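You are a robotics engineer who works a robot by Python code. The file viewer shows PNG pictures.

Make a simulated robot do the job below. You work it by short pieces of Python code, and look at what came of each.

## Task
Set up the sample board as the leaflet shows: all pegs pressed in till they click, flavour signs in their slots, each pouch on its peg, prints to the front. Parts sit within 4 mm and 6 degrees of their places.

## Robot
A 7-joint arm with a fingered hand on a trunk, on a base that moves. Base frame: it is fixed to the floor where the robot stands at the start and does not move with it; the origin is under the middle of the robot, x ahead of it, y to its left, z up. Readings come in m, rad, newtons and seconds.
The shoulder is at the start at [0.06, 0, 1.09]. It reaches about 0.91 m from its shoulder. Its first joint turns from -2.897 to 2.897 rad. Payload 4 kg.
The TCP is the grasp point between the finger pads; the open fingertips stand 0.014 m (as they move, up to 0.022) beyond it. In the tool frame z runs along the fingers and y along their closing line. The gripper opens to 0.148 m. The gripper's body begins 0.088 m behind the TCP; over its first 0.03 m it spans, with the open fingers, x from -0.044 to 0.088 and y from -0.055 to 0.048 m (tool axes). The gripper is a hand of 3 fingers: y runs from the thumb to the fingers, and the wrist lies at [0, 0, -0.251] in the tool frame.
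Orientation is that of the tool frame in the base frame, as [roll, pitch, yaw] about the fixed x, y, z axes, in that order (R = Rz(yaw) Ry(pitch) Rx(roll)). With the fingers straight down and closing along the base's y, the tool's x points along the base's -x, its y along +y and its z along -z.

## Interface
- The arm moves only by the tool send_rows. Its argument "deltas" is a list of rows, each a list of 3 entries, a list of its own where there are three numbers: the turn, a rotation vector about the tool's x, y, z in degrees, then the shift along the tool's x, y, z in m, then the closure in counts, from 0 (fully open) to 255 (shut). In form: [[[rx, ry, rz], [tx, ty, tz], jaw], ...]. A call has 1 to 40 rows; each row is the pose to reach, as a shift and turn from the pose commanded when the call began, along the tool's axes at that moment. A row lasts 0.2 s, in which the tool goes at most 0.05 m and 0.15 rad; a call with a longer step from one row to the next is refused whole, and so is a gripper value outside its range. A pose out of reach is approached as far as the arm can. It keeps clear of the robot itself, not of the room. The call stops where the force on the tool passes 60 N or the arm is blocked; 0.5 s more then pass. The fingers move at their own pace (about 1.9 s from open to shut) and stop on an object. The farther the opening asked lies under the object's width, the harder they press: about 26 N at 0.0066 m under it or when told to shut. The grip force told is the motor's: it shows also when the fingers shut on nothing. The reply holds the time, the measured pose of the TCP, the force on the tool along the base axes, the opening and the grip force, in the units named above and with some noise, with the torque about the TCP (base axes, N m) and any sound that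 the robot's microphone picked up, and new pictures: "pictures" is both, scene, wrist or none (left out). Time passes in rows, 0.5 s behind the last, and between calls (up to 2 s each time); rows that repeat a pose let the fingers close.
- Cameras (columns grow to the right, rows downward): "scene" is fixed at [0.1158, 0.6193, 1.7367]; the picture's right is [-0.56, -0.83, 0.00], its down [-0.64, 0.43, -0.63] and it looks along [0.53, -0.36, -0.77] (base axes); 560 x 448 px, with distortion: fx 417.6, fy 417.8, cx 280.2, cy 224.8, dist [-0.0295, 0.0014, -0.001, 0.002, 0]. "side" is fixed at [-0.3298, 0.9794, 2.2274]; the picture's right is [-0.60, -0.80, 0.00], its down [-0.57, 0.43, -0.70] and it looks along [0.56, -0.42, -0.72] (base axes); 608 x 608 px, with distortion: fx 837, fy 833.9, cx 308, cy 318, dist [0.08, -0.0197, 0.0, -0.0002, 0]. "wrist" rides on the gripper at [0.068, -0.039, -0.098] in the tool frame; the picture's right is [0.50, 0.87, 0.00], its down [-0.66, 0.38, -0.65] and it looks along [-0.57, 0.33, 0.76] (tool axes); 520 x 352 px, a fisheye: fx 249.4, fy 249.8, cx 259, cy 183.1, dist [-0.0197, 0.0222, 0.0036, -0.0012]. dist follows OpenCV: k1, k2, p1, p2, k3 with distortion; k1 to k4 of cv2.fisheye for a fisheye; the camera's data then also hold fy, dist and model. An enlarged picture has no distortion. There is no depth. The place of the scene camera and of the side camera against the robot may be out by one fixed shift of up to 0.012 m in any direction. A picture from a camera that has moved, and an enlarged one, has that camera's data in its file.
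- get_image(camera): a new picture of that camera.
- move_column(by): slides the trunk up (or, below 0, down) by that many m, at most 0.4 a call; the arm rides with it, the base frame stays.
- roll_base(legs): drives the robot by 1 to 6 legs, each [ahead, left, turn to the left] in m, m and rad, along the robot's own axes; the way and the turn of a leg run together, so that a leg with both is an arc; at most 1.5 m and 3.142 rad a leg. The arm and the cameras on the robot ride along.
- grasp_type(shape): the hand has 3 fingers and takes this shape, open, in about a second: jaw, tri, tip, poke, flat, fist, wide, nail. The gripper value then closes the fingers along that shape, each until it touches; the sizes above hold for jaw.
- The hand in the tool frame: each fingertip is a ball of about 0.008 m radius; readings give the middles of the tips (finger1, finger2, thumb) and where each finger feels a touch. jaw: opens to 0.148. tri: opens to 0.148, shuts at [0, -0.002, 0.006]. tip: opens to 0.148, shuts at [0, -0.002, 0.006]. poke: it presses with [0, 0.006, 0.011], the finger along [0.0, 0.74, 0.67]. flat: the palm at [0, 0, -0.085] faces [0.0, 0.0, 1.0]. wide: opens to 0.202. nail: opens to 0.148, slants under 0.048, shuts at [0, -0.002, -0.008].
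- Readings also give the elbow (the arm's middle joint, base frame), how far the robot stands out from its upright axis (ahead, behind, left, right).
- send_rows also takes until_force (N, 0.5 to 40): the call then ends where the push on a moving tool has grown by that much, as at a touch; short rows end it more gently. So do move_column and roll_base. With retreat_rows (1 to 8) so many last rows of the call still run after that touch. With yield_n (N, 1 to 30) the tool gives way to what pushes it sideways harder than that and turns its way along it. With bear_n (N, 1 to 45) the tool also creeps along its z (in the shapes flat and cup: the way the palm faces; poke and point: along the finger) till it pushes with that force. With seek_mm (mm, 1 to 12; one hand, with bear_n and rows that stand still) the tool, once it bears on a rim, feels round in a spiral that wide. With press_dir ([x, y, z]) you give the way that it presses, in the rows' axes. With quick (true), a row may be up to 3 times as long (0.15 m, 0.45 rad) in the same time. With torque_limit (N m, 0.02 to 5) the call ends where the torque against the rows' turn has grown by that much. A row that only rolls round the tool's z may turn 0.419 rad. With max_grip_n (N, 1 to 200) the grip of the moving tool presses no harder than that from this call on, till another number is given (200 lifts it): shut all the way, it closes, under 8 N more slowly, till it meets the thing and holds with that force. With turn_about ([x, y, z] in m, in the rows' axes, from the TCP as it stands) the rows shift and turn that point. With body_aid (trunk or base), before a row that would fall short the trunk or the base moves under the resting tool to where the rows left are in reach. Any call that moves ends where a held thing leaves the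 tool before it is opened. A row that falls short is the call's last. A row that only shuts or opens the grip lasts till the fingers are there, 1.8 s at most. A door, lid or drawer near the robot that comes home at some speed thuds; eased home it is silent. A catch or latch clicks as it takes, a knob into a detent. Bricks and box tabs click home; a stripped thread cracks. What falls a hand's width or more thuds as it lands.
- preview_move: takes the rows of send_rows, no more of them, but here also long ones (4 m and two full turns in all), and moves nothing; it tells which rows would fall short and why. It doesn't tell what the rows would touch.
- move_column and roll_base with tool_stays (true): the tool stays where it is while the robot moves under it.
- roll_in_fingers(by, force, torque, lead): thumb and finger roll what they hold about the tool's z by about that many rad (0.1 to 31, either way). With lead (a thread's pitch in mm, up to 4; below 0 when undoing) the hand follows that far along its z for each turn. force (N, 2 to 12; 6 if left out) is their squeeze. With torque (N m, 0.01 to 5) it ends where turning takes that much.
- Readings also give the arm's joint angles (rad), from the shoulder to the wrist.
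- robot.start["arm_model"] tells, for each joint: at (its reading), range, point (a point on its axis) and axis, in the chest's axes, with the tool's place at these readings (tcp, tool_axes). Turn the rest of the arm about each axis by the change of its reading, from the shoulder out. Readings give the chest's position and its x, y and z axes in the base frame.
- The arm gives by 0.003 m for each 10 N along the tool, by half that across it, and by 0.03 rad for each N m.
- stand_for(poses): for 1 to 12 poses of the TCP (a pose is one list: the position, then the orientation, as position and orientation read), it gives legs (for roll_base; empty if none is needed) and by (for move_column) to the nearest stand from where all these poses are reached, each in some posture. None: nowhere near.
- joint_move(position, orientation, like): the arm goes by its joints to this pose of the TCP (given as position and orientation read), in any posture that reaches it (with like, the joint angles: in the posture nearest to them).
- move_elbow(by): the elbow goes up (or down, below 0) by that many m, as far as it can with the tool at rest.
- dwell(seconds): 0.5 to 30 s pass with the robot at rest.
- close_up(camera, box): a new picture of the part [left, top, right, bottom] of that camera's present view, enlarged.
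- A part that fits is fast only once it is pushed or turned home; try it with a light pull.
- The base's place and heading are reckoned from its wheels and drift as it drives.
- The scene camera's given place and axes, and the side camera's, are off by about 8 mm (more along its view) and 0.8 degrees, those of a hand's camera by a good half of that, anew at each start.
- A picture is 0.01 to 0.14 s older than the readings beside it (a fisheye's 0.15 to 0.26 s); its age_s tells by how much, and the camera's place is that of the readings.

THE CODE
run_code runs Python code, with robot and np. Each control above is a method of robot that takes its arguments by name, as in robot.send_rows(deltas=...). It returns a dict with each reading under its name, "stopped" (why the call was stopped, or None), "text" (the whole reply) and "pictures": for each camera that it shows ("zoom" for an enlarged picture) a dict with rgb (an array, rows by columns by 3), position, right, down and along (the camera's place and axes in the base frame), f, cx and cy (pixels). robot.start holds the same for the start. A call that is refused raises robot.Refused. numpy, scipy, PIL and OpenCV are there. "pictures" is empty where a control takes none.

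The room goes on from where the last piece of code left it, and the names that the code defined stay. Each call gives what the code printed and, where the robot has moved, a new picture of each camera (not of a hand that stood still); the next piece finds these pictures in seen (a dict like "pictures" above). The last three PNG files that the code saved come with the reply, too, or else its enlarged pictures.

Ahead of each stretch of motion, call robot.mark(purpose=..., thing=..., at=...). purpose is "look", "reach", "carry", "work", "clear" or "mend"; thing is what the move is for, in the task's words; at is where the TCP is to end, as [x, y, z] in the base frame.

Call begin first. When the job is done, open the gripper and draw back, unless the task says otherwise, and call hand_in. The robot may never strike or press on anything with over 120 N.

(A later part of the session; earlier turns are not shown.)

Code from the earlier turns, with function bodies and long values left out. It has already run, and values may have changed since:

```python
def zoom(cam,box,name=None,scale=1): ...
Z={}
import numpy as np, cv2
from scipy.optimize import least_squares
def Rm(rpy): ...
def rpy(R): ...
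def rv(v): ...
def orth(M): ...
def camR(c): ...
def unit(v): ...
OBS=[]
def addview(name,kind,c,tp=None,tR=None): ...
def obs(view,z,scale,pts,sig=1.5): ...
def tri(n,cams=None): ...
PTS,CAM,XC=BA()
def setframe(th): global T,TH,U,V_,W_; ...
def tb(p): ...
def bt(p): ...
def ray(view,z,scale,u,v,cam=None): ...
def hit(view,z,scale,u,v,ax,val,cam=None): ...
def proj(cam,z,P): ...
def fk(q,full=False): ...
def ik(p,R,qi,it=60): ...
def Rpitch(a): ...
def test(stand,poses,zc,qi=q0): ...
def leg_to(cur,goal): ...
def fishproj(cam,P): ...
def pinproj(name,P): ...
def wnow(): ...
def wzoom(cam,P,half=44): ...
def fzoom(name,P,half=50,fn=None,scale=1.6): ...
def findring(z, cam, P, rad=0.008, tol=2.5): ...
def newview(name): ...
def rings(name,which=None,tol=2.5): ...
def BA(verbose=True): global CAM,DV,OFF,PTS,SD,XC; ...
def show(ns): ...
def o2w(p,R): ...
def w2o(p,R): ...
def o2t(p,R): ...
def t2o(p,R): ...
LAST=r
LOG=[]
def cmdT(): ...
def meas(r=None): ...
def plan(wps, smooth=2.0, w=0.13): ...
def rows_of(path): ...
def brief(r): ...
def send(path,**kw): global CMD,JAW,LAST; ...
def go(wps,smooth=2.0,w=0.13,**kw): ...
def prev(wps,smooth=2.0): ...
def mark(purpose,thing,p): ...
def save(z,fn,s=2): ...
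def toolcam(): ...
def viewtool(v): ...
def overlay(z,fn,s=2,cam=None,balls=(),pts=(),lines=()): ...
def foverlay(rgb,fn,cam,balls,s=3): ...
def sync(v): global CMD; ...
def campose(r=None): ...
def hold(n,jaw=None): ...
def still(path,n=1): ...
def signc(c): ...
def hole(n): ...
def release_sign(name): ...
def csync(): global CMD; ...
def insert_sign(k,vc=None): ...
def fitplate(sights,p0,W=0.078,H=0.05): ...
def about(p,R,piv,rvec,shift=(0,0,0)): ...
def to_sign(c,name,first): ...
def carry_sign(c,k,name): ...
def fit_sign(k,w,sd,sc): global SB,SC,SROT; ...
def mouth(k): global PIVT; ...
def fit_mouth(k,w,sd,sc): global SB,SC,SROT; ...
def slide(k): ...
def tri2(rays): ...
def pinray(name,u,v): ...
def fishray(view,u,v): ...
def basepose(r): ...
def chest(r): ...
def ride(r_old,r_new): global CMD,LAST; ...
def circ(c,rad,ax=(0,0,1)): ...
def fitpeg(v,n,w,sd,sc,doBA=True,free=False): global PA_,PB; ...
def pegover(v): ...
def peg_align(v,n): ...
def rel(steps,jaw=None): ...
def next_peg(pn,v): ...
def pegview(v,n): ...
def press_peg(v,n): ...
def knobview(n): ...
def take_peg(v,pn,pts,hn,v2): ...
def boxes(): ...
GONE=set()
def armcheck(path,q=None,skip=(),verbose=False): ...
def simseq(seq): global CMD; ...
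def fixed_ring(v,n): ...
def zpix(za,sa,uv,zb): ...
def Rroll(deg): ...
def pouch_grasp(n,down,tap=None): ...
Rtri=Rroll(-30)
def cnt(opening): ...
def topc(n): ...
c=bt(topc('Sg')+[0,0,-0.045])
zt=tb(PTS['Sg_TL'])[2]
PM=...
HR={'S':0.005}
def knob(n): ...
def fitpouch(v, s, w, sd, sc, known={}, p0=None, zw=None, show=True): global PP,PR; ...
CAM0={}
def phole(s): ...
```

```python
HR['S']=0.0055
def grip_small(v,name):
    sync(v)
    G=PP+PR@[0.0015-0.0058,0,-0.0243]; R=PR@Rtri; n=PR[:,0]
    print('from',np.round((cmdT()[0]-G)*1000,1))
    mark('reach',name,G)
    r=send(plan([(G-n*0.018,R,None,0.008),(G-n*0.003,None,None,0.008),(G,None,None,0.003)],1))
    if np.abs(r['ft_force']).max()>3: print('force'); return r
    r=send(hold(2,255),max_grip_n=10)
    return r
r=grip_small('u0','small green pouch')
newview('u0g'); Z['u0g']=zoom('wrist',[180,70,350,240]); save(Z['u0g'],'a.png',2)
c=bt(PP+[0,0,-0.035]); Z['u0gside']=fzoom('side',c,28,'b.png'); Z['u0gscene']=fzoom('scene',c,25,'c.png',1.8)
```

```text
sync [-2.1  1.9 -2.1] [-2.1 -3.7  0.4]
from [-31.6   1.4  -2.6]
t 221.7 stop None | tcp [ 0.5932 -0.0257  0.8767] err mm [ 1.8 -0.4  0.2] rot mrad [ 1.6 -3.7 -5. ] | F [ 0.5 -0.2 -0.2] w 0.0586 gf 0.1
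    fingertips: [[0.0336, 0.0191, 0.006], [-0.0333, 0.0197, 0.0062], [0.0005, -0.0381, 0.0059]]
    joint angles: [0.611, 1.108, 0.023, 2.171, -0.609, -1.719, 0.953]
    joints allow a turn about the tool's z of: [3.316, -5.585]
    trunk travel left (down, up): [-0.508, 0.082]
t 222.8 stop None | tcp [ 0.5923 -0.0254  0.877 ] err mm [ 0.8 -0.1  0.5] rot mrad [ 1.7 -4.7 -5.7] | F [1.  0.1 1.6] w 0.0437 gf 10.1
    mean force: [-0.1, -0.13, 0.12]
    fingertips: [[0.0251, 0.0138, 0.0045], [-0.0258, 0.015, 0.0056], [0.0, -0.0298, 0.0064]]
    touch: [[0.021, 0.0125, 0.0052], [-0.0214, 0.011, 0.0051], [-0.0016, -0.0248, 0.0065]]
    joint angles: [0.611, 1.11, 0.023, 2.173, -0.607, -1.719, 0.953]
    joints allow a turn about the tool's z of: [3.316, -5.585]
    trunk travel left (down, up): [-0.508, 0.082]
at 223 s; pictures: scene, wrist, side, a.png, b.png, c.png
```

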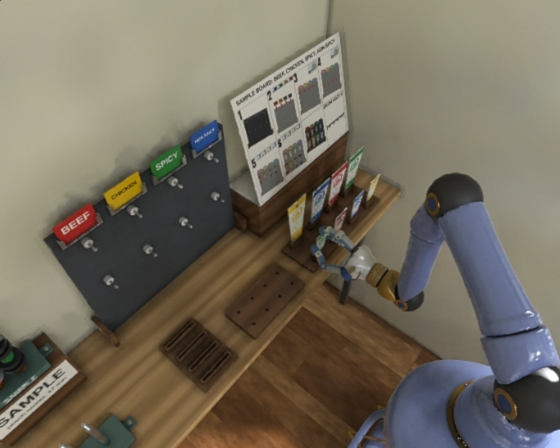

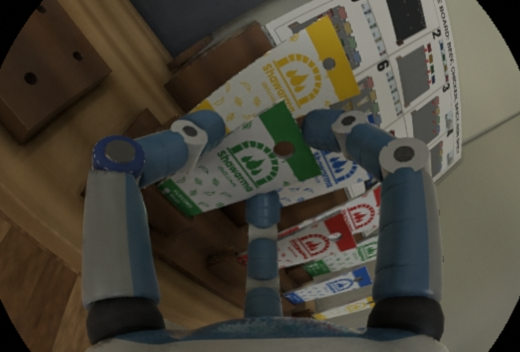

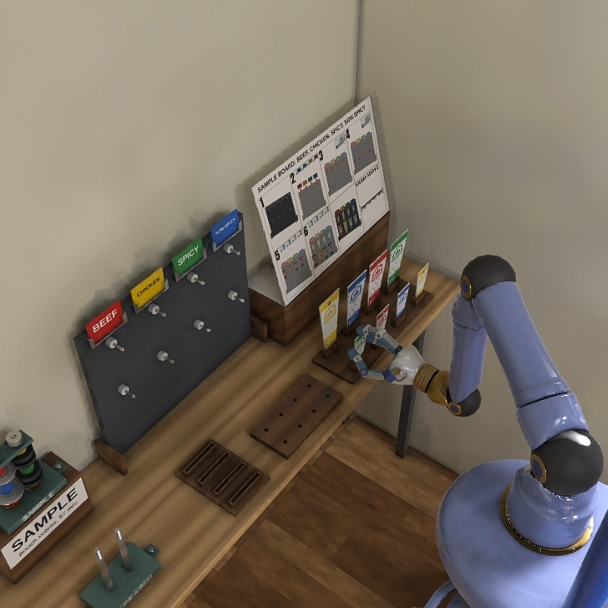

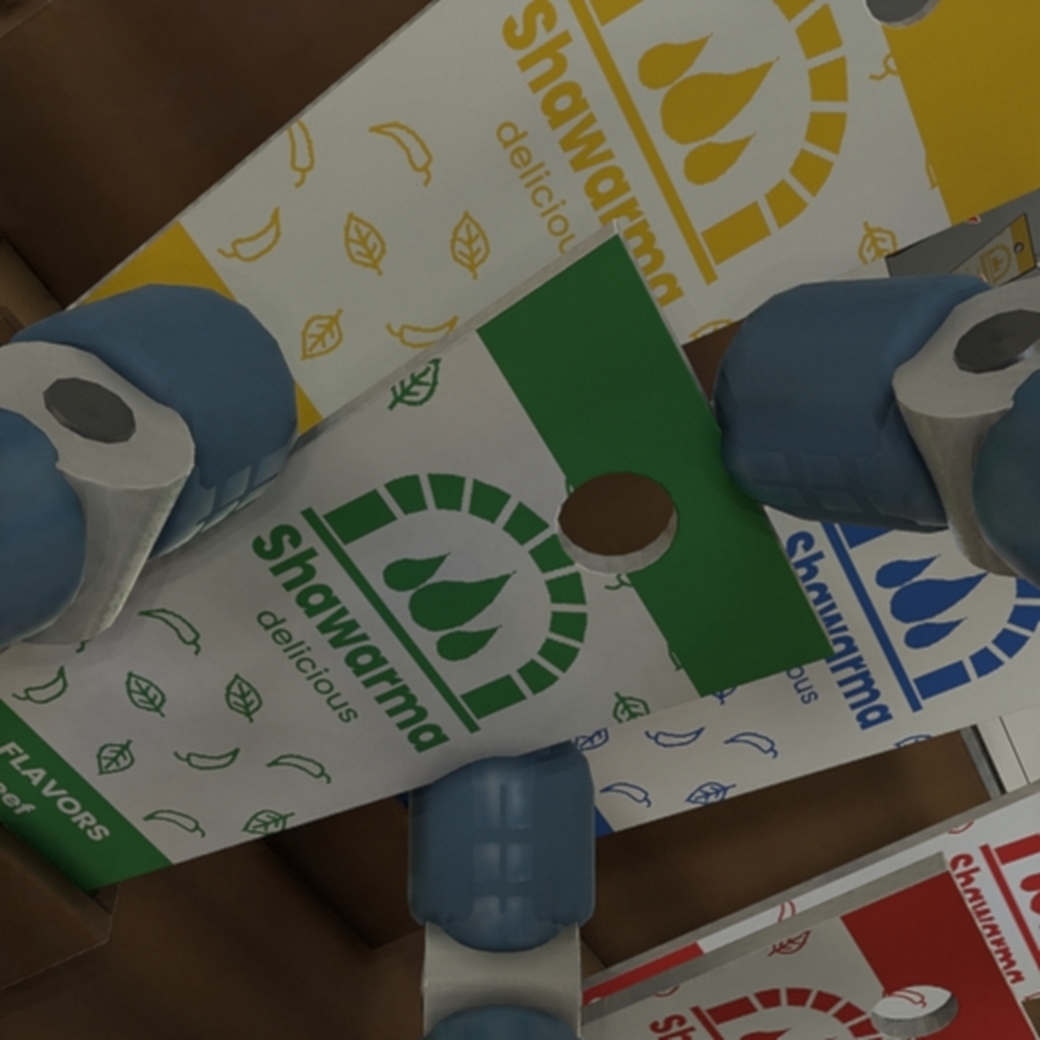

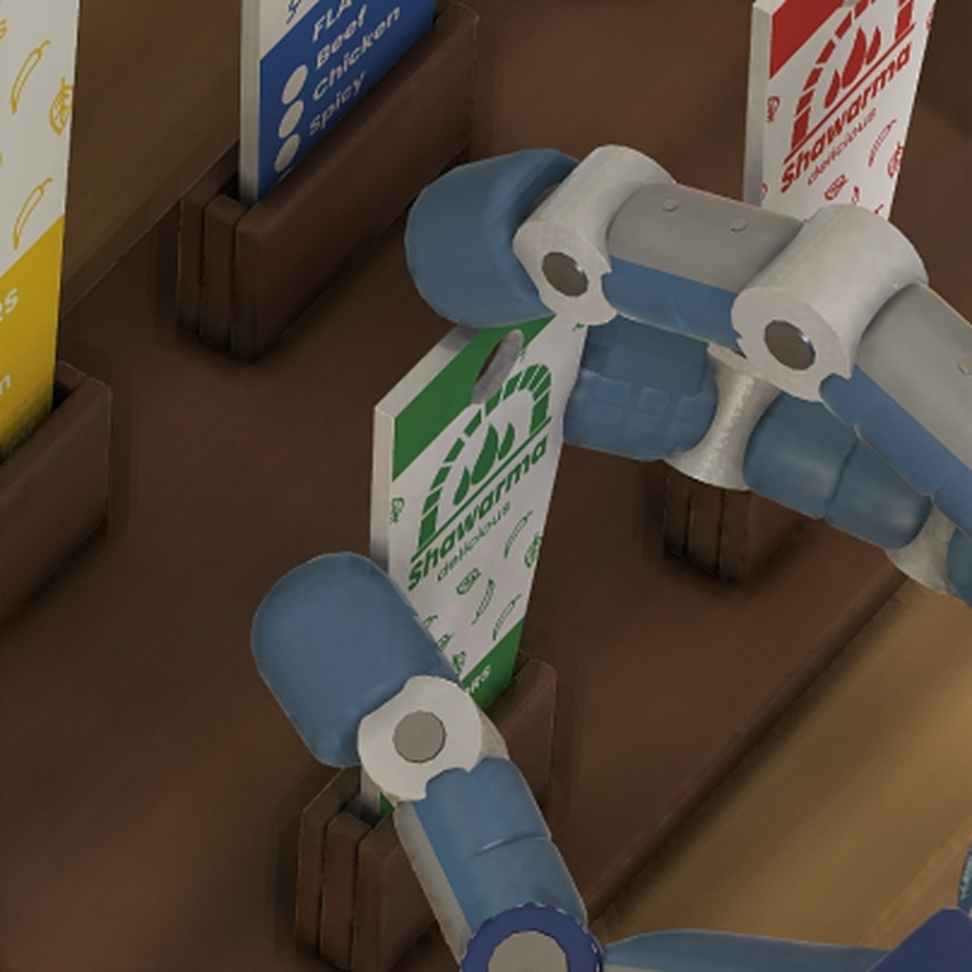

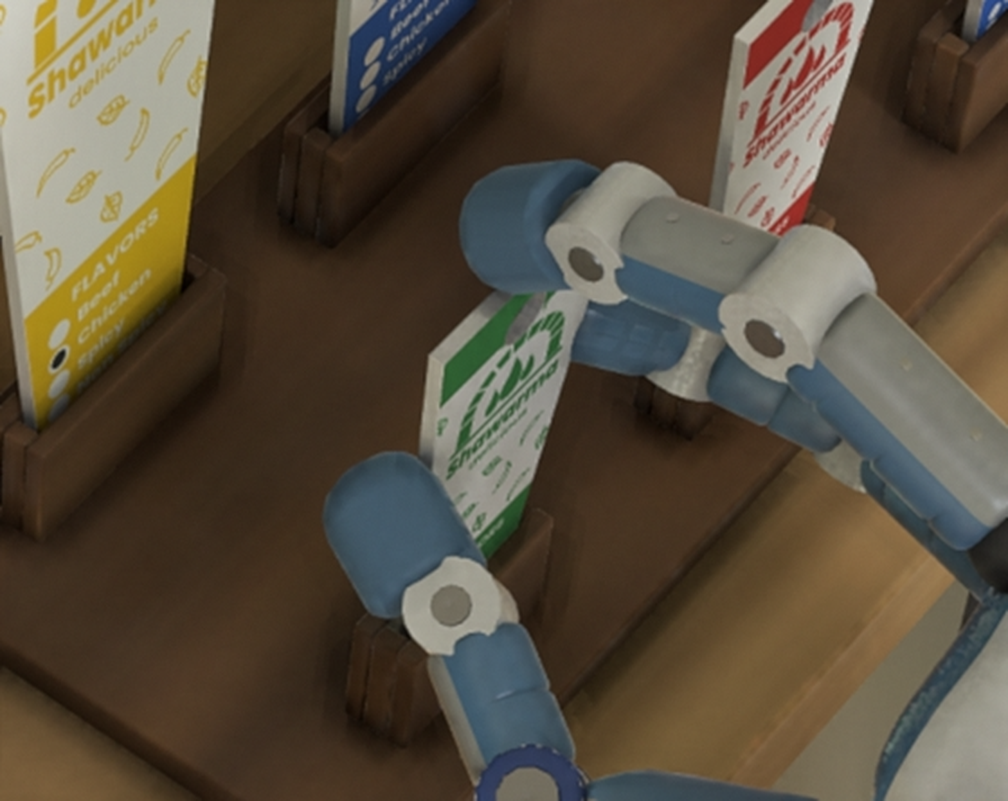

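```python
def pouchview(v,hn,s):
    cam=newview(v)
    Z[v]=zoom('wrist',[190,80,340,230] if s=='S' else [190,40,400,250]); save(Z[v],'a.png',2)
    c=bt(hole(hn)+[-0.04,0,-0.02]); Z[v+'side']=fzoom('side',c,32 if s=='S' else 38,'b.png'); Z[v+'scene']=fzoom('scene',c,32 if s=='S' else 36,'c.png',1.8)
    Z[v+'full']=zoom('wrist',[0,0,520,352])
    return cam
def carry_small(n,hn,name,v):
    p,R=cmdT(); a=PR[:,2]; h=hole(hn); H=h+[-0.0548,0,-0.0115]
    GONE.add(n)
    via=np.array([0.615,min(p[1]+0.085,0.06),0.985])
    wps=[(p+a*0.010,None,None,0.006),(p+a*0.036,None,None,0.014),(p+a*0.06,None,None,0.025),(via,Rtri,None,0.04)]
    if via[1]<0.03: wps.append((np.array([0.635,0.05,1.04]),None,None,0.044))
    wps+=[(H+[-0.04,0,0],None,None,0.044),(H+[-0.007,0,0],None,None,0.02),(H,None,None,0.006)]
    path=still(plan(wps,2)); t=robot.preview_move(deltas=rows_of(path)[:40])['text']; armcheck(path,skip=('table',))
    if 'every row is in reach' not in t: print(t); return
    mark('carry',name,h+[-0.0268,0,-0.0145])
    r=send(path); pouchview(v,hn,'S'); return r
r=carry_small('Sg','ht2','small green pouch','v0')
```

```text
ik err 0.0001 q end [ 0.14  0.7   0.35  1.79  0.16 -0.92  0.73] closest [('Sr', np.float64(0.02)), ('Ly', np.float64(0.062)), ('Lb', np.float64(0.072)), ('Sb', np.float64(0.098))]
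t 224.8 stop stopped in row 8: the held thing left the tool; the commanded pose is now the measured one | tcp [ 0.5965 -0.004   0.9451] err mm [0. 0. 0.] rot mrad [0. 0. 0.] | F [-0.  -0.1 -0.4] w 0.0203 gf 0.1
    fingertips: [[0.0153, 0.0089, 0.0065], [-0.015, 0.0088, 0.0056], [-0.0008, -0.0188, 0.0057]]
    joint angles: [0.592, 0.878, 0.068, 2.318, -0.553, -1.62, 0.979]
    joints allow a turn about the tool's z of: [3.665, -5.76]
    trunk travel left (down, up): [-0.51, 0.08]
    stopped in row 8: the held thing left the tool; the commanded pose is now the measured one
at 225 s; pictures: scene, wrist, side, a.png, b.png, c.png
```

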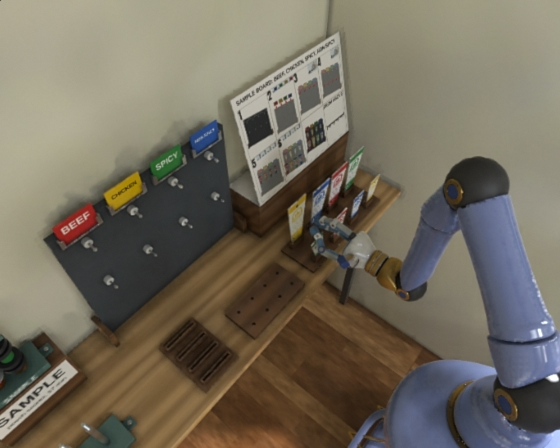

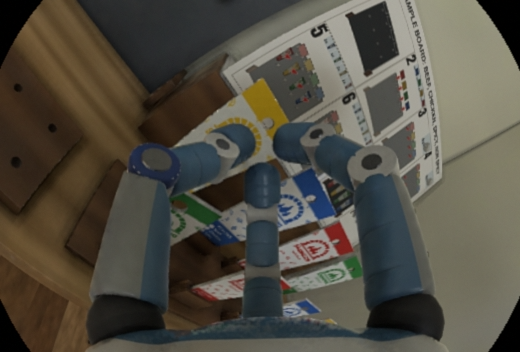

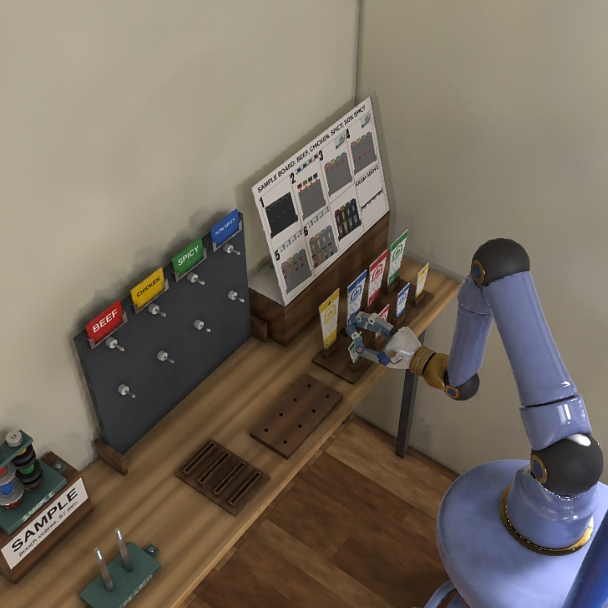

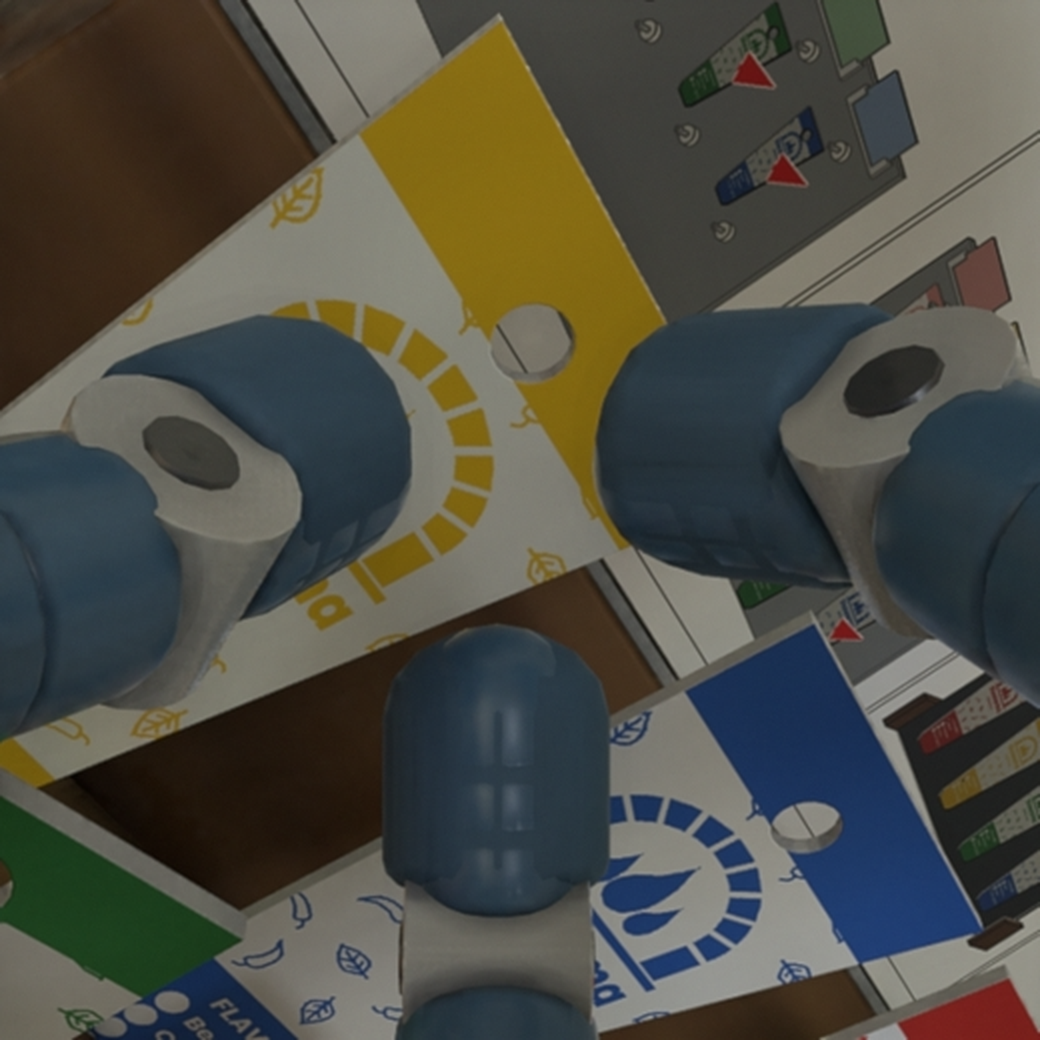

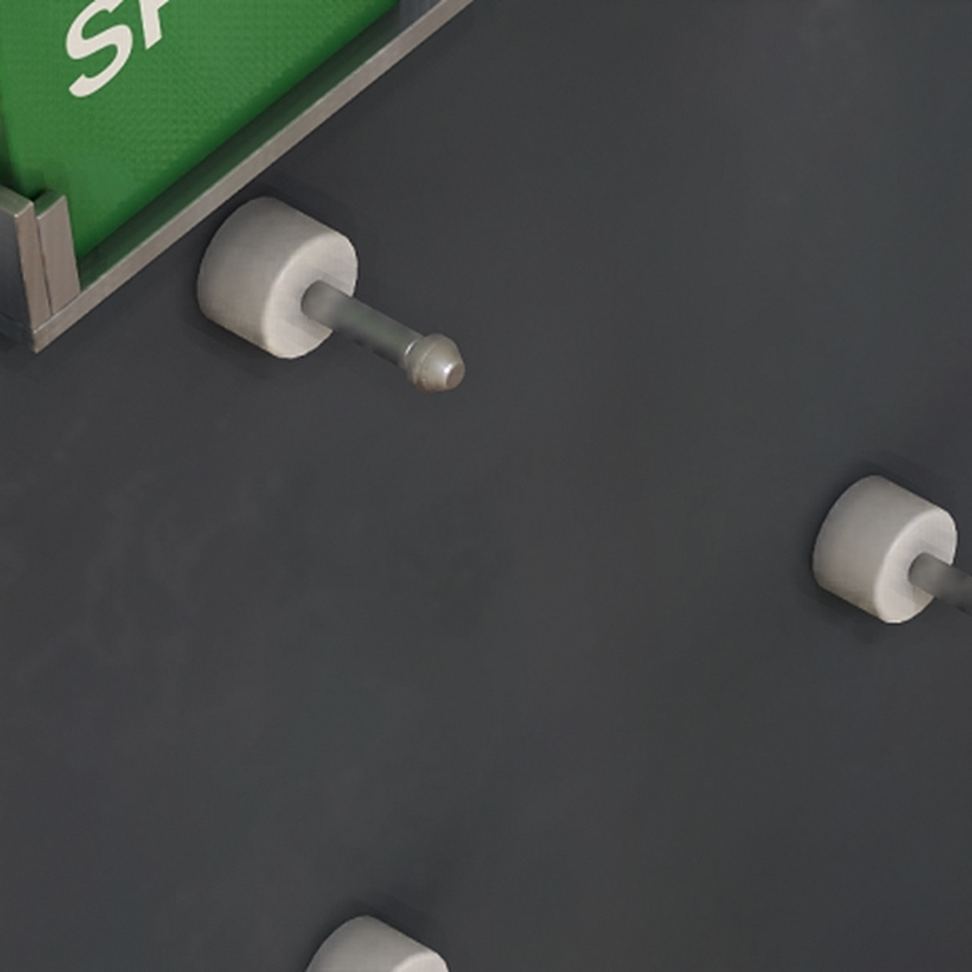

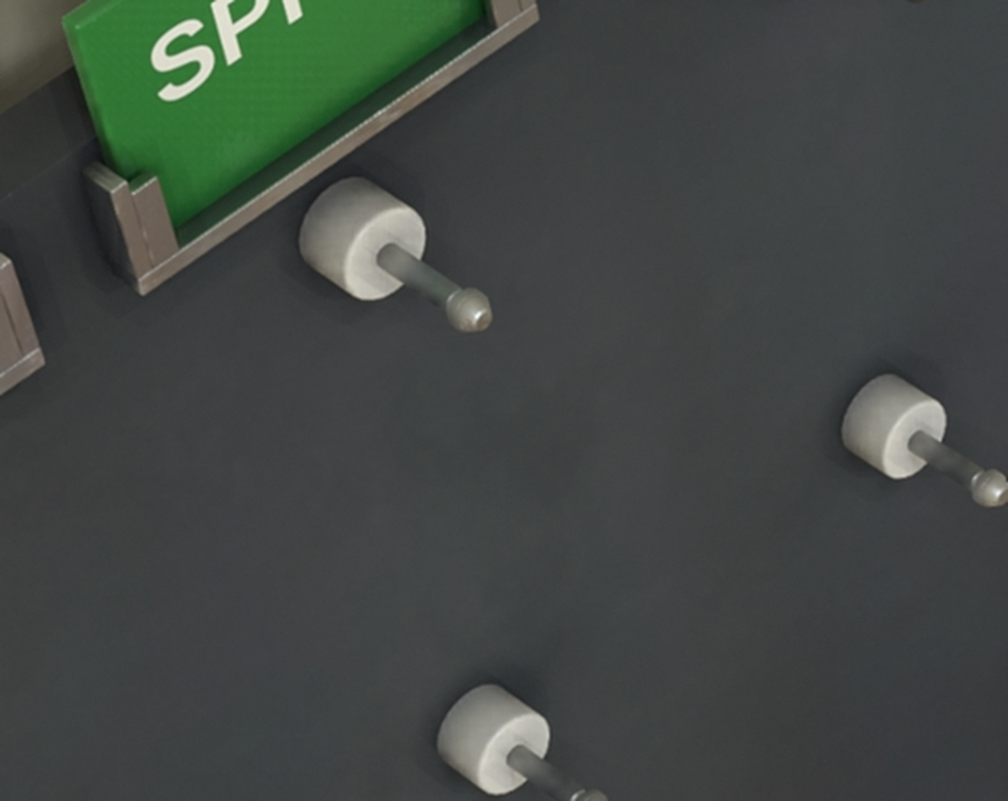

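```python
GONE.discard('Sg')
c=bt(topc('Sg')+[0,0,-0.045])
Z['m0side']=fzoom('side',c,36,'b.png'); Z['m0scene']=fzoom('scene',c,32,'c.png',1.8)
Z['m0']=zoom('wrist',[90,130,290,330]); overlay(Z['m0'],'a.png',2,CAM['v0'],pts=[PTS[n] for n in PTS if n.startswith('Sg_')])
print(LAST['text'])
```

```text
t: 224.8
position: [0.5704, 0.1608, 0.9451]
orientation: [1.505, -1.05, 1.907]
ft_force: [0.0, -0.1, -0.4]
wrist_torque: [0.06, 0.02, -0.02]
grip_width: 0.0203
finger_force: 0.1
shape: jaw
fingertips: [[0.0153, 0.0089, 0.0065], [-0.015, 0.0088, 0.0056], [-0.0008, -0.0188, 0.0057]]
joint angles: [0.592, 0.878, 0.068, 2.318, -0.553, -1.62, 0.979]
elbow: [0.3068, 0.0796, 1.2623]
joints allow a turn about the tool's z of: [3.665, -5.76]
trunk travel left (down, up): [-0.51, 0.08]
robot x, y, heading: [-0.0155, 0.1521, 0.277]
stands out: [0.59, 0.353, 0.337, 0.295]
chest position: [-0.0195, 0.1508, 1.0735]
chest axes: [[0.9619, 0.2733, 0.0001], [-0.2733, 0.9619, -0.0008], [-0.0003, 0.0007, 1.0]]
stopped in row 8: the held thing left the tool; the commanded pose is now the measured one
at 225 s; pictures: b.png, c.png, a.png
```

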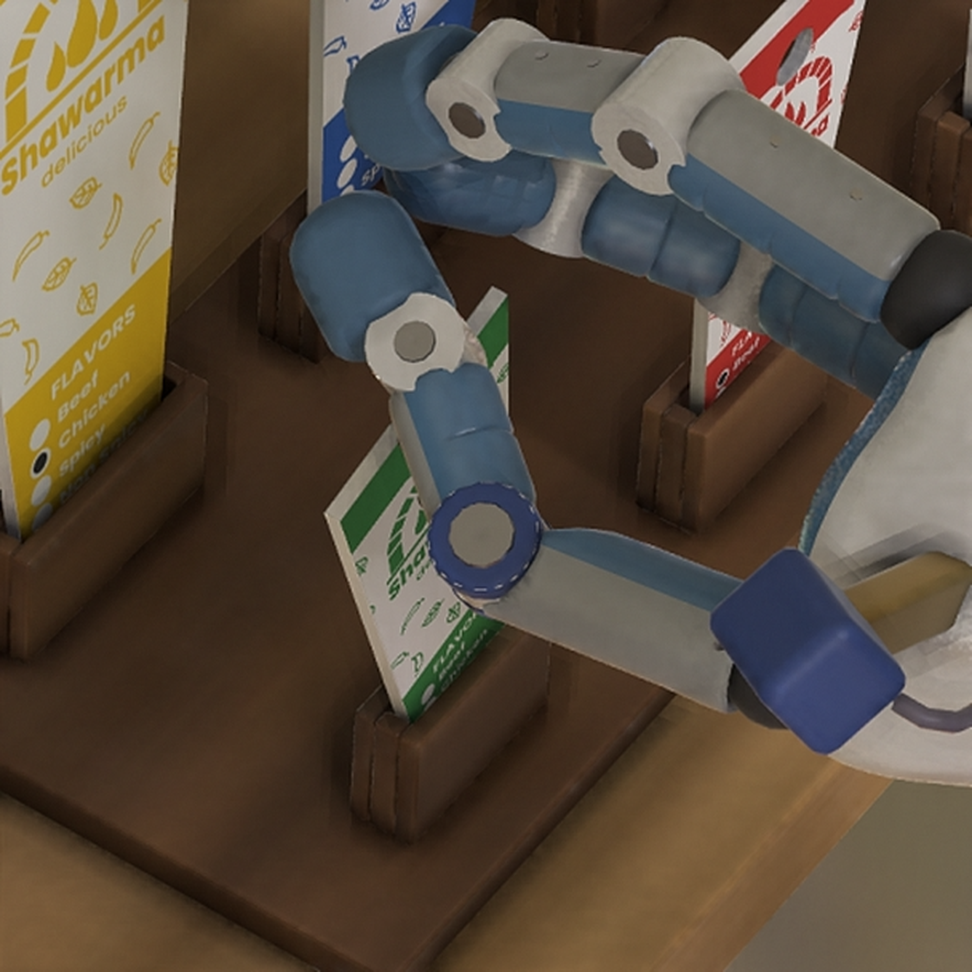

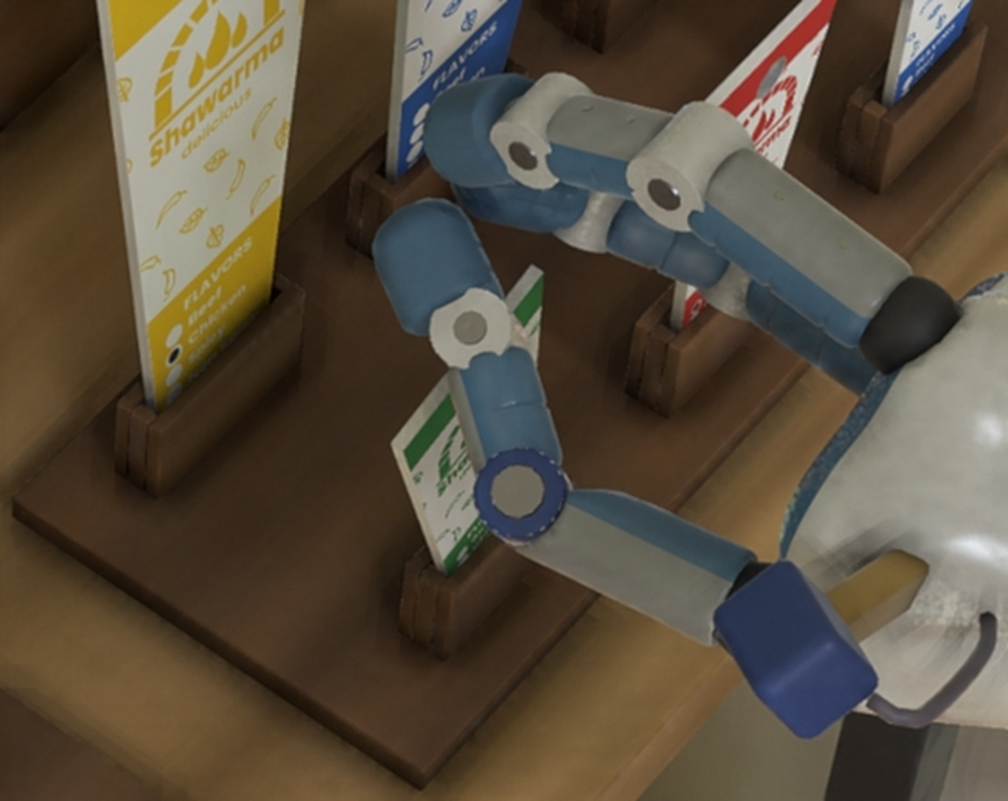

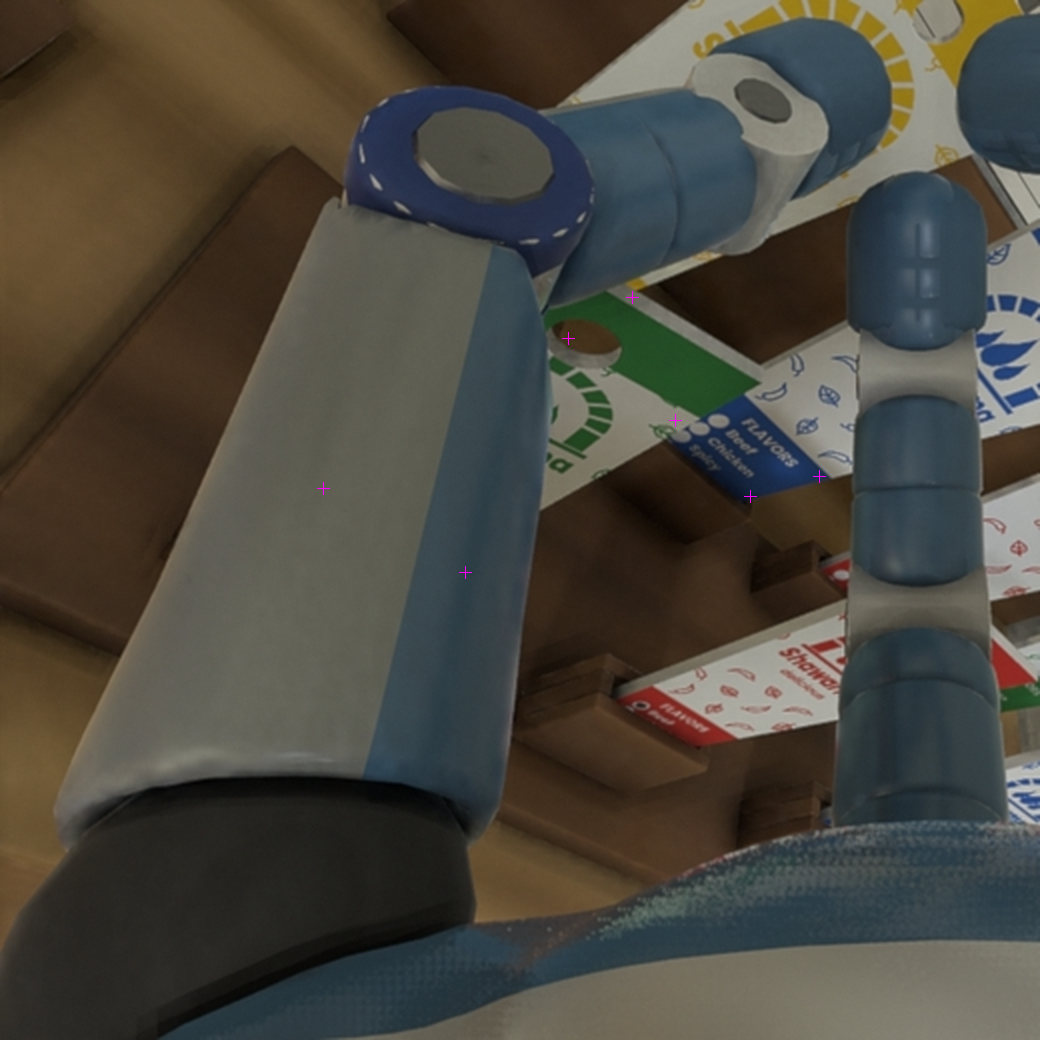

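```python
CAM['m0']=CAM['v0']; Z['m0']=Z['m0']
fitpouch('m0','S',dict(TR=(760,381),aR=(703,418),h=(586,343)),dict(TL=(341,518),TR=(508,295),aL=(354,552),bL=(400,681)),dict(TL=(403,447),TR=(543,272),aL=(412,473)),p0=topc('Sg'))
L=[[bt(PP+PR@np.array(x)) for x in ([0,.013,-.111],[0,.0241,0],[0,-.0241,0],[0,-.013,-.111],[0,.013,-.111])]]
overlay(Z['m0side'],'b.png',1.6,CAM['side'],lines=L); overlay(Z['m0scene'],'c.png',1.8,CAM['scene'],lines=L)
print([PP+PR@np.array(x) for x in ([0,.013,-.111],[0,-.013,-.111])])
```

```text
res {'wTR': 1.3, 'waR': 2.0, 'wh': 1.7, 'sdTL': 2.9, 'sdTR': 2.9, 'sdaL': 1.6, 'sdbL': 1.5, 'scTL': 2.7, 'scTR': 2.1, 'scaL': 4.0}
top [ 0.5951 -0.0023  0.8989] +- [0.46 0.73 1.01] roll,pitch,yaw deg [-17.12  -4.47   0.09] cam shift [-0.7 -0.2  0.2 -0.4  0.   0.8]
hole middle in tool [-51.1 -27.8  -0.7] normal in tool deg [2.41 0.71]
[array([ 0.6038, -0.0225,  0.7893]), array([ 0.6035, -0.0474,  0.797 ])]
at 225 s; pictures: a.png, b.png, c.png
```

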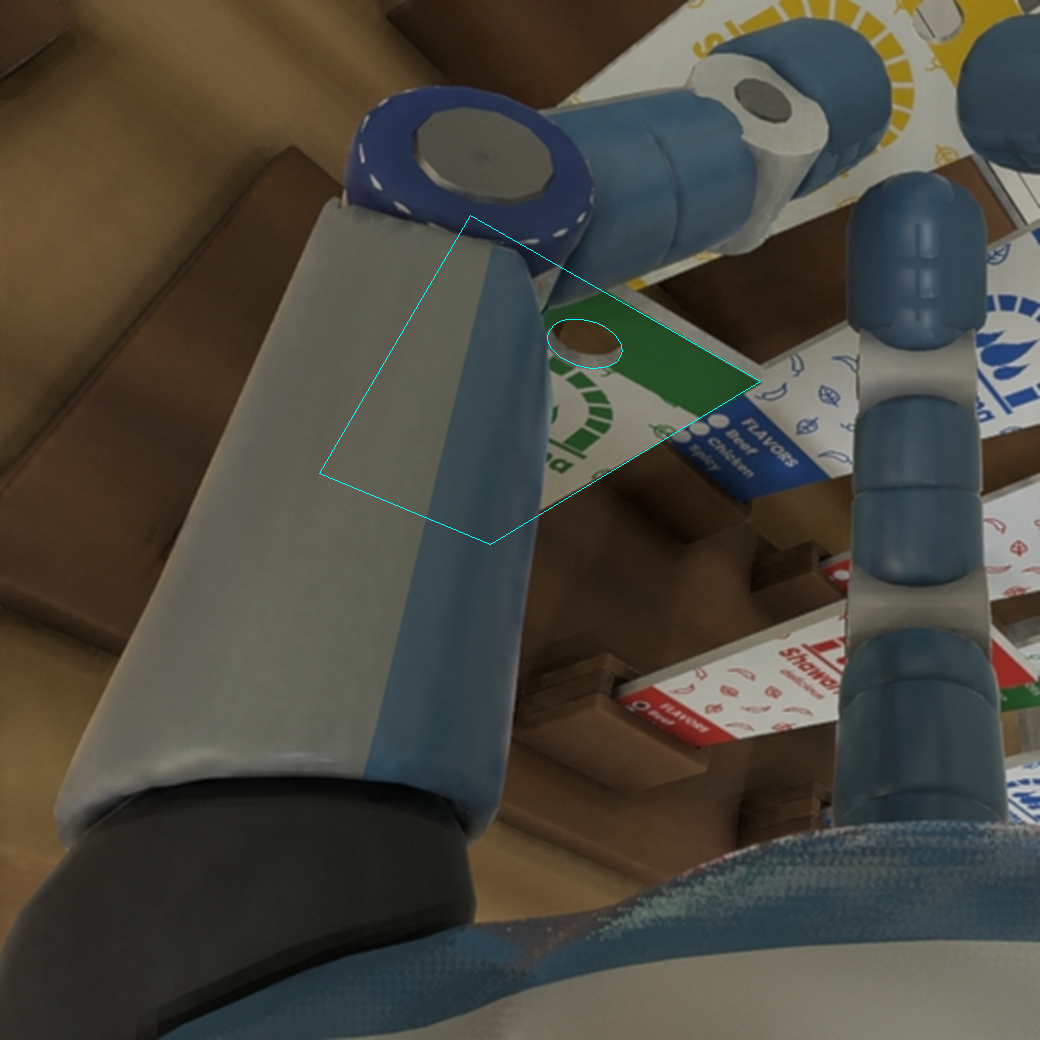

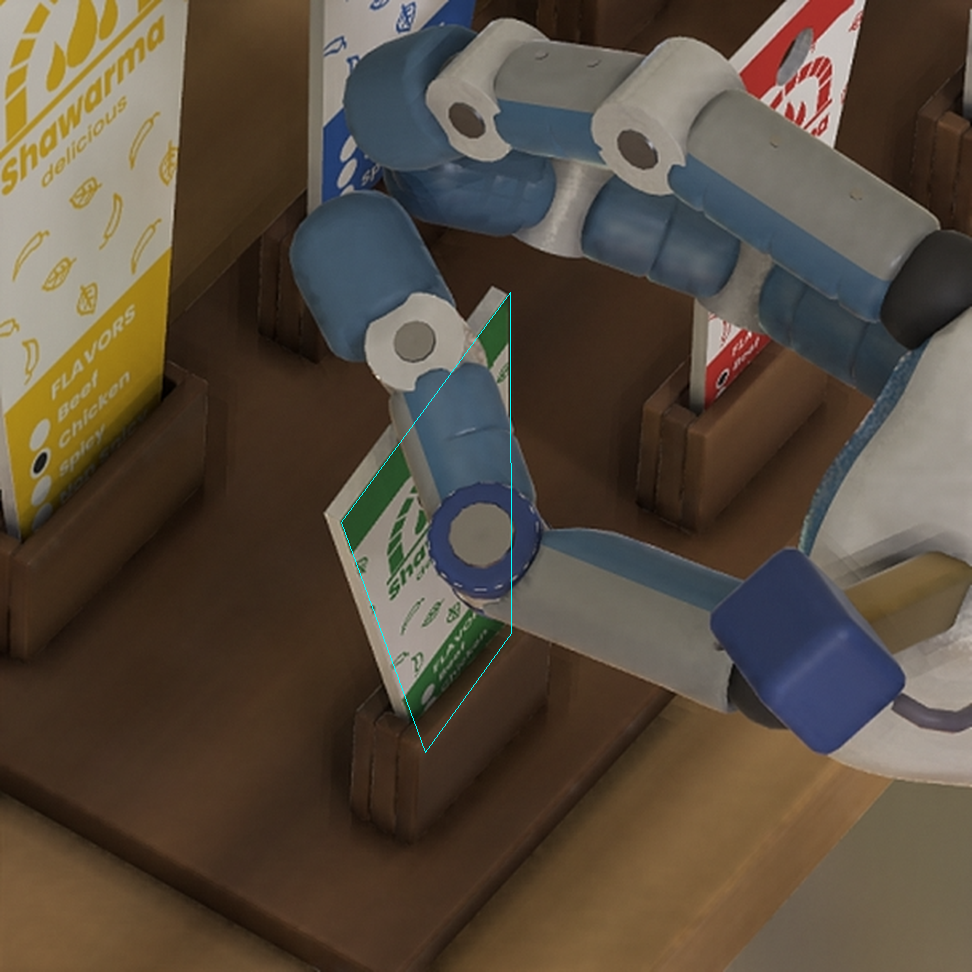

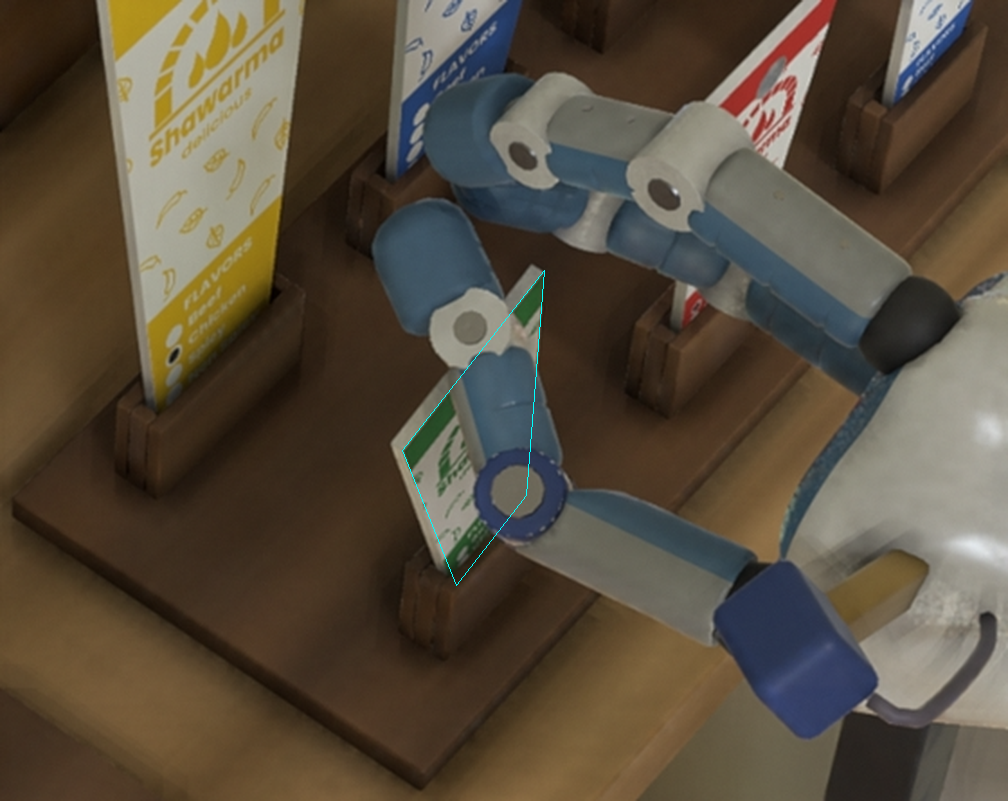

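```python
PPm,PRm=PP.copy(),PR.copy()
fitpouch('u0g','S',dict(TL=(619,233),TR=(832,658),aL=(477,329),aR=(701,697),h=(618,522),bR=(175,862)),dict(TL=(393,418),aL=(392,481),bR=(524,620)),dict(TL=(443,363),aL=(440,407),bR=(530,487)),show=False)
p,R=viewtool('u0g'); print(p,'top in tool',R.T@(PP-p)*1000)
for n,a,b in [('f1 distal',(565,274),(587,265)),('f1 mid',(790,345),(764,338)),('th distal',(420,737),(451,605))]:
    q=tri2([ray('side',Z['u0gside'],1.6,*a),ray('scene',Z['u0gscene'],1.8,*b)]); print(n,R.T@(q-p)*1000)
for n,a in [('f1 distal',(565,274)),('f1 mid',(790,345))]:
    q=hit('side',Z['u0gside'],1.6,*a,1,p[1]+0.008); print(n,(q-p)*1000)
PP,PR=PPm,PRm
for r in LOG:
    if r['finger_force']>3: print(r['t'],r['finger_force'],r['grip_width'],r['fingertips'],r.get('touch'),r['ft_force'])
    if r['t']>100: break
print(robot.start['text'])
```

```text
res {'wTL': 0.8, 'wTR': 2.0, 'waL': 0.4, 'waR': 1.2, 'wh': 0.7, 'wbR': 1.1, 'sdTL': 1.2, 'sdaL': 1.2, 'sdbR': 0.4, 'scTL': 0.9, 'scaL': 1.8, 'scbR': 1.9}
top [ 0.5934 -0.0255  0.9005] +- [0.44 0.7  0.96] roll,pitch,yaw deg [ 0.33 -3.43 -1.95] cam shift [-2.3 -0.  -2.   1.6 -0.   0.5]
hole middle in tool [9.9 7.  5.2] normal in tool deg [-0.28  2.03]
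[ 0.591  -0.0243  0.8765] top in tool [20.1715 12.8589  3.5461]
f1 distal [43.9117 16.505  -8.6554]
f1 mid [ 49.8014  21.6578 -39.9176]
th distal [  4.6944 -37.8656 -11.8141]
f1 distal [-10.9874   8.      46.3758]
f1 mid [-43.5421   8.      54.5888]
10.6 11.9 0.0021 [[0.0061, 0.0045, 0.005], [-0.0059, 0.0057, 0.0054], [-0.0005, -0.0098, 0.0063]] [None, [-0.0031, 0.0017, 0.0048], [0.0003, -0.0048, 0.0057]] [-0.8, 0.0, 0.5]
14.3 12.4 0.0022 [[0.0057, 0.0044, 0.0051], [-0.0064, 0.0037, 0.0045], [-0.0005, -0.0098, 0.0063]] [None, None, [-0.0002, -0.0041, 0.0062]] [-0.7, -0.2, 0.1]
16.3 12.1 0.0023 [[0.0041, 0.0053, 0.0044], [-0.0059, 0.0053, 0.0052], [-0.0005, -0.0098, 0.0063]] [None, None, [-0.0003, -0.0049, 0.0063]] [2.3, 0.4, 1.7]
23.2 10.1 0.0032 [[0.0091, 0.0059, 0.0063], [-0.0065, 0.0056, 0.0074], [-0.0003, -0.0128, 0.007]] [[0.0064, 0.0002, 0.0061], [-0.0048, -0.0012, 0.0073], [0.0001, -0.0055, 0.007]] [-0.2, -0.3, 0.0]
27.0 11.7 0.0011 [[0.0064, 0.0047, 0.0051], [-0.0049, 0.0053, 0.0046], [0.0004, -0.0085, 0.0065]] [None, None, [-0.0005, -0.0042, 0.0064]] [0.3, -0.9, 0.8]
28.4 11.5 0.0012 [[0.0051, 0.0054, 0.0044], [-0.0049, 0.0053, 0.0046], [0.0004, -0.0085, 0.0065]] [None, None, [-0.0002, -0.0042, 0.0059]] [0.2, -0.2, 2.3]
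30.1 12.3 0.0012 [[0.006, 0.0058, 0.0046], [-0.0043, 0.0065, 0.0053], [0.0004, -0.0085, 0.0065]] [None, None, [0.0, -0.0037, 0.0063]] [0.6, 2.1, 1.8]
31.6 12.1 0.0011 [[0.0062, 0.0044, 0.005], [-0.0053, 0.0047, 0.0053], [0.0004, -0.0085, 0.0065]] [None, None, [0.0002, -0.0047, 0.0069]] [-0.7, 2.3, 2.1]
34.0 12.2 0.0011 [[0.0068, 0.006, 0.0052], [-0.0053, 0.0047, 0.0053], [0.0004, -0.0085, 0.0065]] [None, None, [-0.0003, -0.0034, 0.0073]] [0.4, 0.0, 4.8]
41.9 11.5 0.0049 [[0.0063, 0.0058, 0.0057], [-0.006, 0.0048, 0.0049], [-0.0007, -0.0101, 0.0059]] [[0.0026, 0.0011, 0.0047], [-0.0026, 0.0023, 0.0047], [0.0001, -0.0052, 0.0057]] [-0.4, -0.2, 0.5]
46.0 12.0 0.0037 [[0.0049, 0.0042, 0.0051], [-0.0061, 0.0042, 0.0052], [-0.0002, -0.0104, 0.0066]] [[0.0033, -0.0002, 0.005], [-0.0042, 0.0002, 0.0049], [-0.0002, -0.0061, 0.0061]] [-0.8, -0.4, 0.6]
47.1 12.2 0.0037 [[0.0062, 0.0045, 0.0053], [-0.0061, 0.0042, 0.0052], [-0.0002, -0.0104, 0.0066]] [[0.0041, -0.0005, 0.0051], [-0.0043, -0.0001, 0.0051], [-0.0002, -0.0061, 0.006]] [0.2, -0.4, 1.0]
48.7 12.1 0.0039 [[0.0062, 0.0045, 0.0053], [-0.0073, 0.0043, 0.0054], [-0.0002, -0.01, 0.006]] [[0.0039, -0.0004, 0.0049], [-0.005, -0.0002, 0.0051], [-0.0004, -0.0054, 0.0065]] [2.0, -0.6, 1.8]
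55.9 12.3 0.0026 [[0.0059, 0.0044, 0.005], [-0.0067, 0.0052, 0.0064], [0.0, -0.0099, 0.0059]] [None, [-0.0029, 0.0021, 0.0062], [-0.0011, -0.0056, 0.0065]] [-0.5, -0.3, -0.6]
60.3 11.9 0.0022 [[0.0044, 0.0038, 0.0046], [-0.0056, 0.0046, 0.0049], [0.0, -0.0099, 0.0059]] [None, None, [0.0003, -0.0051, 0.0055]] [-0.5, 0.4, -0.5]
61.5 12.0 0.0022 [[0.0044, 0.0038, 0.0046], [-0.0056, 0.0046, 0.0049], [0.0, -0.0099, 0.0059]] [None, None, [-0.0008, -0.0049, 0.0053]] [-0.3, -0.2, -0.1]
63.1 12.3 0.0022 [[0.0055, 0.0046, 0.0054], [-0.0057, 0.0058, 0.0047], [0.0, -0.0099, 0.0059]] [None, None, [0.0003, -0.0053, 0.0056]] [1.3, 0.3, 3.8]
77.5 19.3 0.0159 [[0.0141, 0.0071, 0.0059], [-0.0107, 0.0071, 0.0063], [0.0011, -0.0155, 0.0053]] [[0.0096, 0.0052, 0.0058], [-0.0058, 0.0036, 0.0062], [0.0006, -0.0093, 0.0063]] [-0.9, 0.2, -0.3]
79.2 17.5 0.0151 [[0.0131, 0.0075, 0.0045], [-0.011, 0.0055, 0.0052], [-0.0001, -0.0127, 0.0045]] [[0.0095, 0.0062, 0.0051], [-0.0061, 0.0042, 0.0056], [0.0007, -0.0082, 0.005]] [-0.4, -0.7, -0.5]
83.0 24.8 0.0148 [[0.0116, 0.0081, 0.0055], [-0.0113, 0.0072, 0.0044], [0.001, -0.0124, 0.0046]] [[0.0081, 0.0057, 0.0043], [-0.0058, 0.0051, 0.0054], [-0.0001, -0.0083, 0.0049]] [0.0, 0.3, 0.1]
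85.4 25.2 0.0145 [[0.0125, 0.0089, 0.0051], [-0.0113, 0.0072, 0.0044], [0.0, -0.0116, 0.0039]] [[0.0078, 0.0064, 0.0056], [-0.0069, 0.0052, 0.0051], [0.0003, -0.0066, 0.0045]] [-2.1, -1.3, -1.4]
87.5 25.5 0.0146 [[0.0125, 0.0089, 0.0051], [-0.0097, 0.0069, 0.0052], [0.0, -0.0116, 0.0039]] [[0.0077, 0.0061, 0.0055], [-0.0069, 0.0057, 0.0061], [0.0001, -0.0081, 0.0049]] [-16.5, -6.3, -2.5]
88.4 24.7 0.0144 [[0.0125, 0.0089, 0.0051], [-0.0107, 0.0064, 0.0044], [0.0003, -0.012, 0.0043]] [[0.0076, 0.0062, 0.0047], [-0.007, 0.0051, 0.005], [0.0007, -0.008, 0.0049]] [-2.0, 0.1, -0.4]
88.9 24.6 0.0142 [[0.0125, 0.0089, 0.0051], [-0.0107, 0.0064, 0.0044], [0.0003, -0.012, 0.0043]] [[0.0082, 0.0057, 0.0052], [-0.007, 0.0043, 0.0049], [-0.0006, -0.0074, 0.0048]] [3.3, 2.3, 1.3]
97.7 24.9 0.0122 [[0.013, 0.0076, 0.0061], [-0.0128, 0.0073, 0.0061], [0.0005, -0.0147, 0.006]] [[0.0076, 0.0036, 0.0064], [-0.0082, 0.005, 0.0055], [-0.0001, -0.011, 0.0093]] [-1.5, 0.6, 1.4]
102.4 24.9 0.0143 [[0.0102, 0.0061, 0.0046], [-0.012, 0.0066, 0.0052], [-0.0006, -0.0134, 0.0041]] [[0.0071, 0.0042, 0.0053], [-0.0079, 0.005, 0.0051], [-0.0006, -0.0084, 0.0049]] [-0.3, -0.1, -0.9]
t: 0.0
position: [0.3935, -0.0496, 1.2331]
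orientation: [-3.141, 0.0, -3.139]
ft_force: [0.6, 0.5, 0.2]
wrist_torque: [-0.03, 0.03, 0.0]
grip_width: 0.1477
finger_force: 0.0
shape: jaw
fingertips: [[0.0703, 0.0408, 0.0057], [-0.0705, 0.0413, 0.006], [0.0001, -0.0821, 0.0065]]
joint angles: [-0.182, -0.065, -0.307, 1.571, -0.019, 1.632, -1.698]
elbow: [0.0724, -0.011, 1.4294]
trunk travel left (down, up): [-0.525, 0.065]
robot x, y, heading: [0.0007, -0.0025, 0.0]
stands out: [0.475, 0.285, 0.336, 0.261]
chest position: [0.0009, -0.0004, 1.0914]
chest axes: [[1.0, 0.0, 0.0], [0.0, 1.0, -0.0001], [0.0, 0.0001, 1.0]]
at 225 s; pictures: none, as the robot has not moved
```

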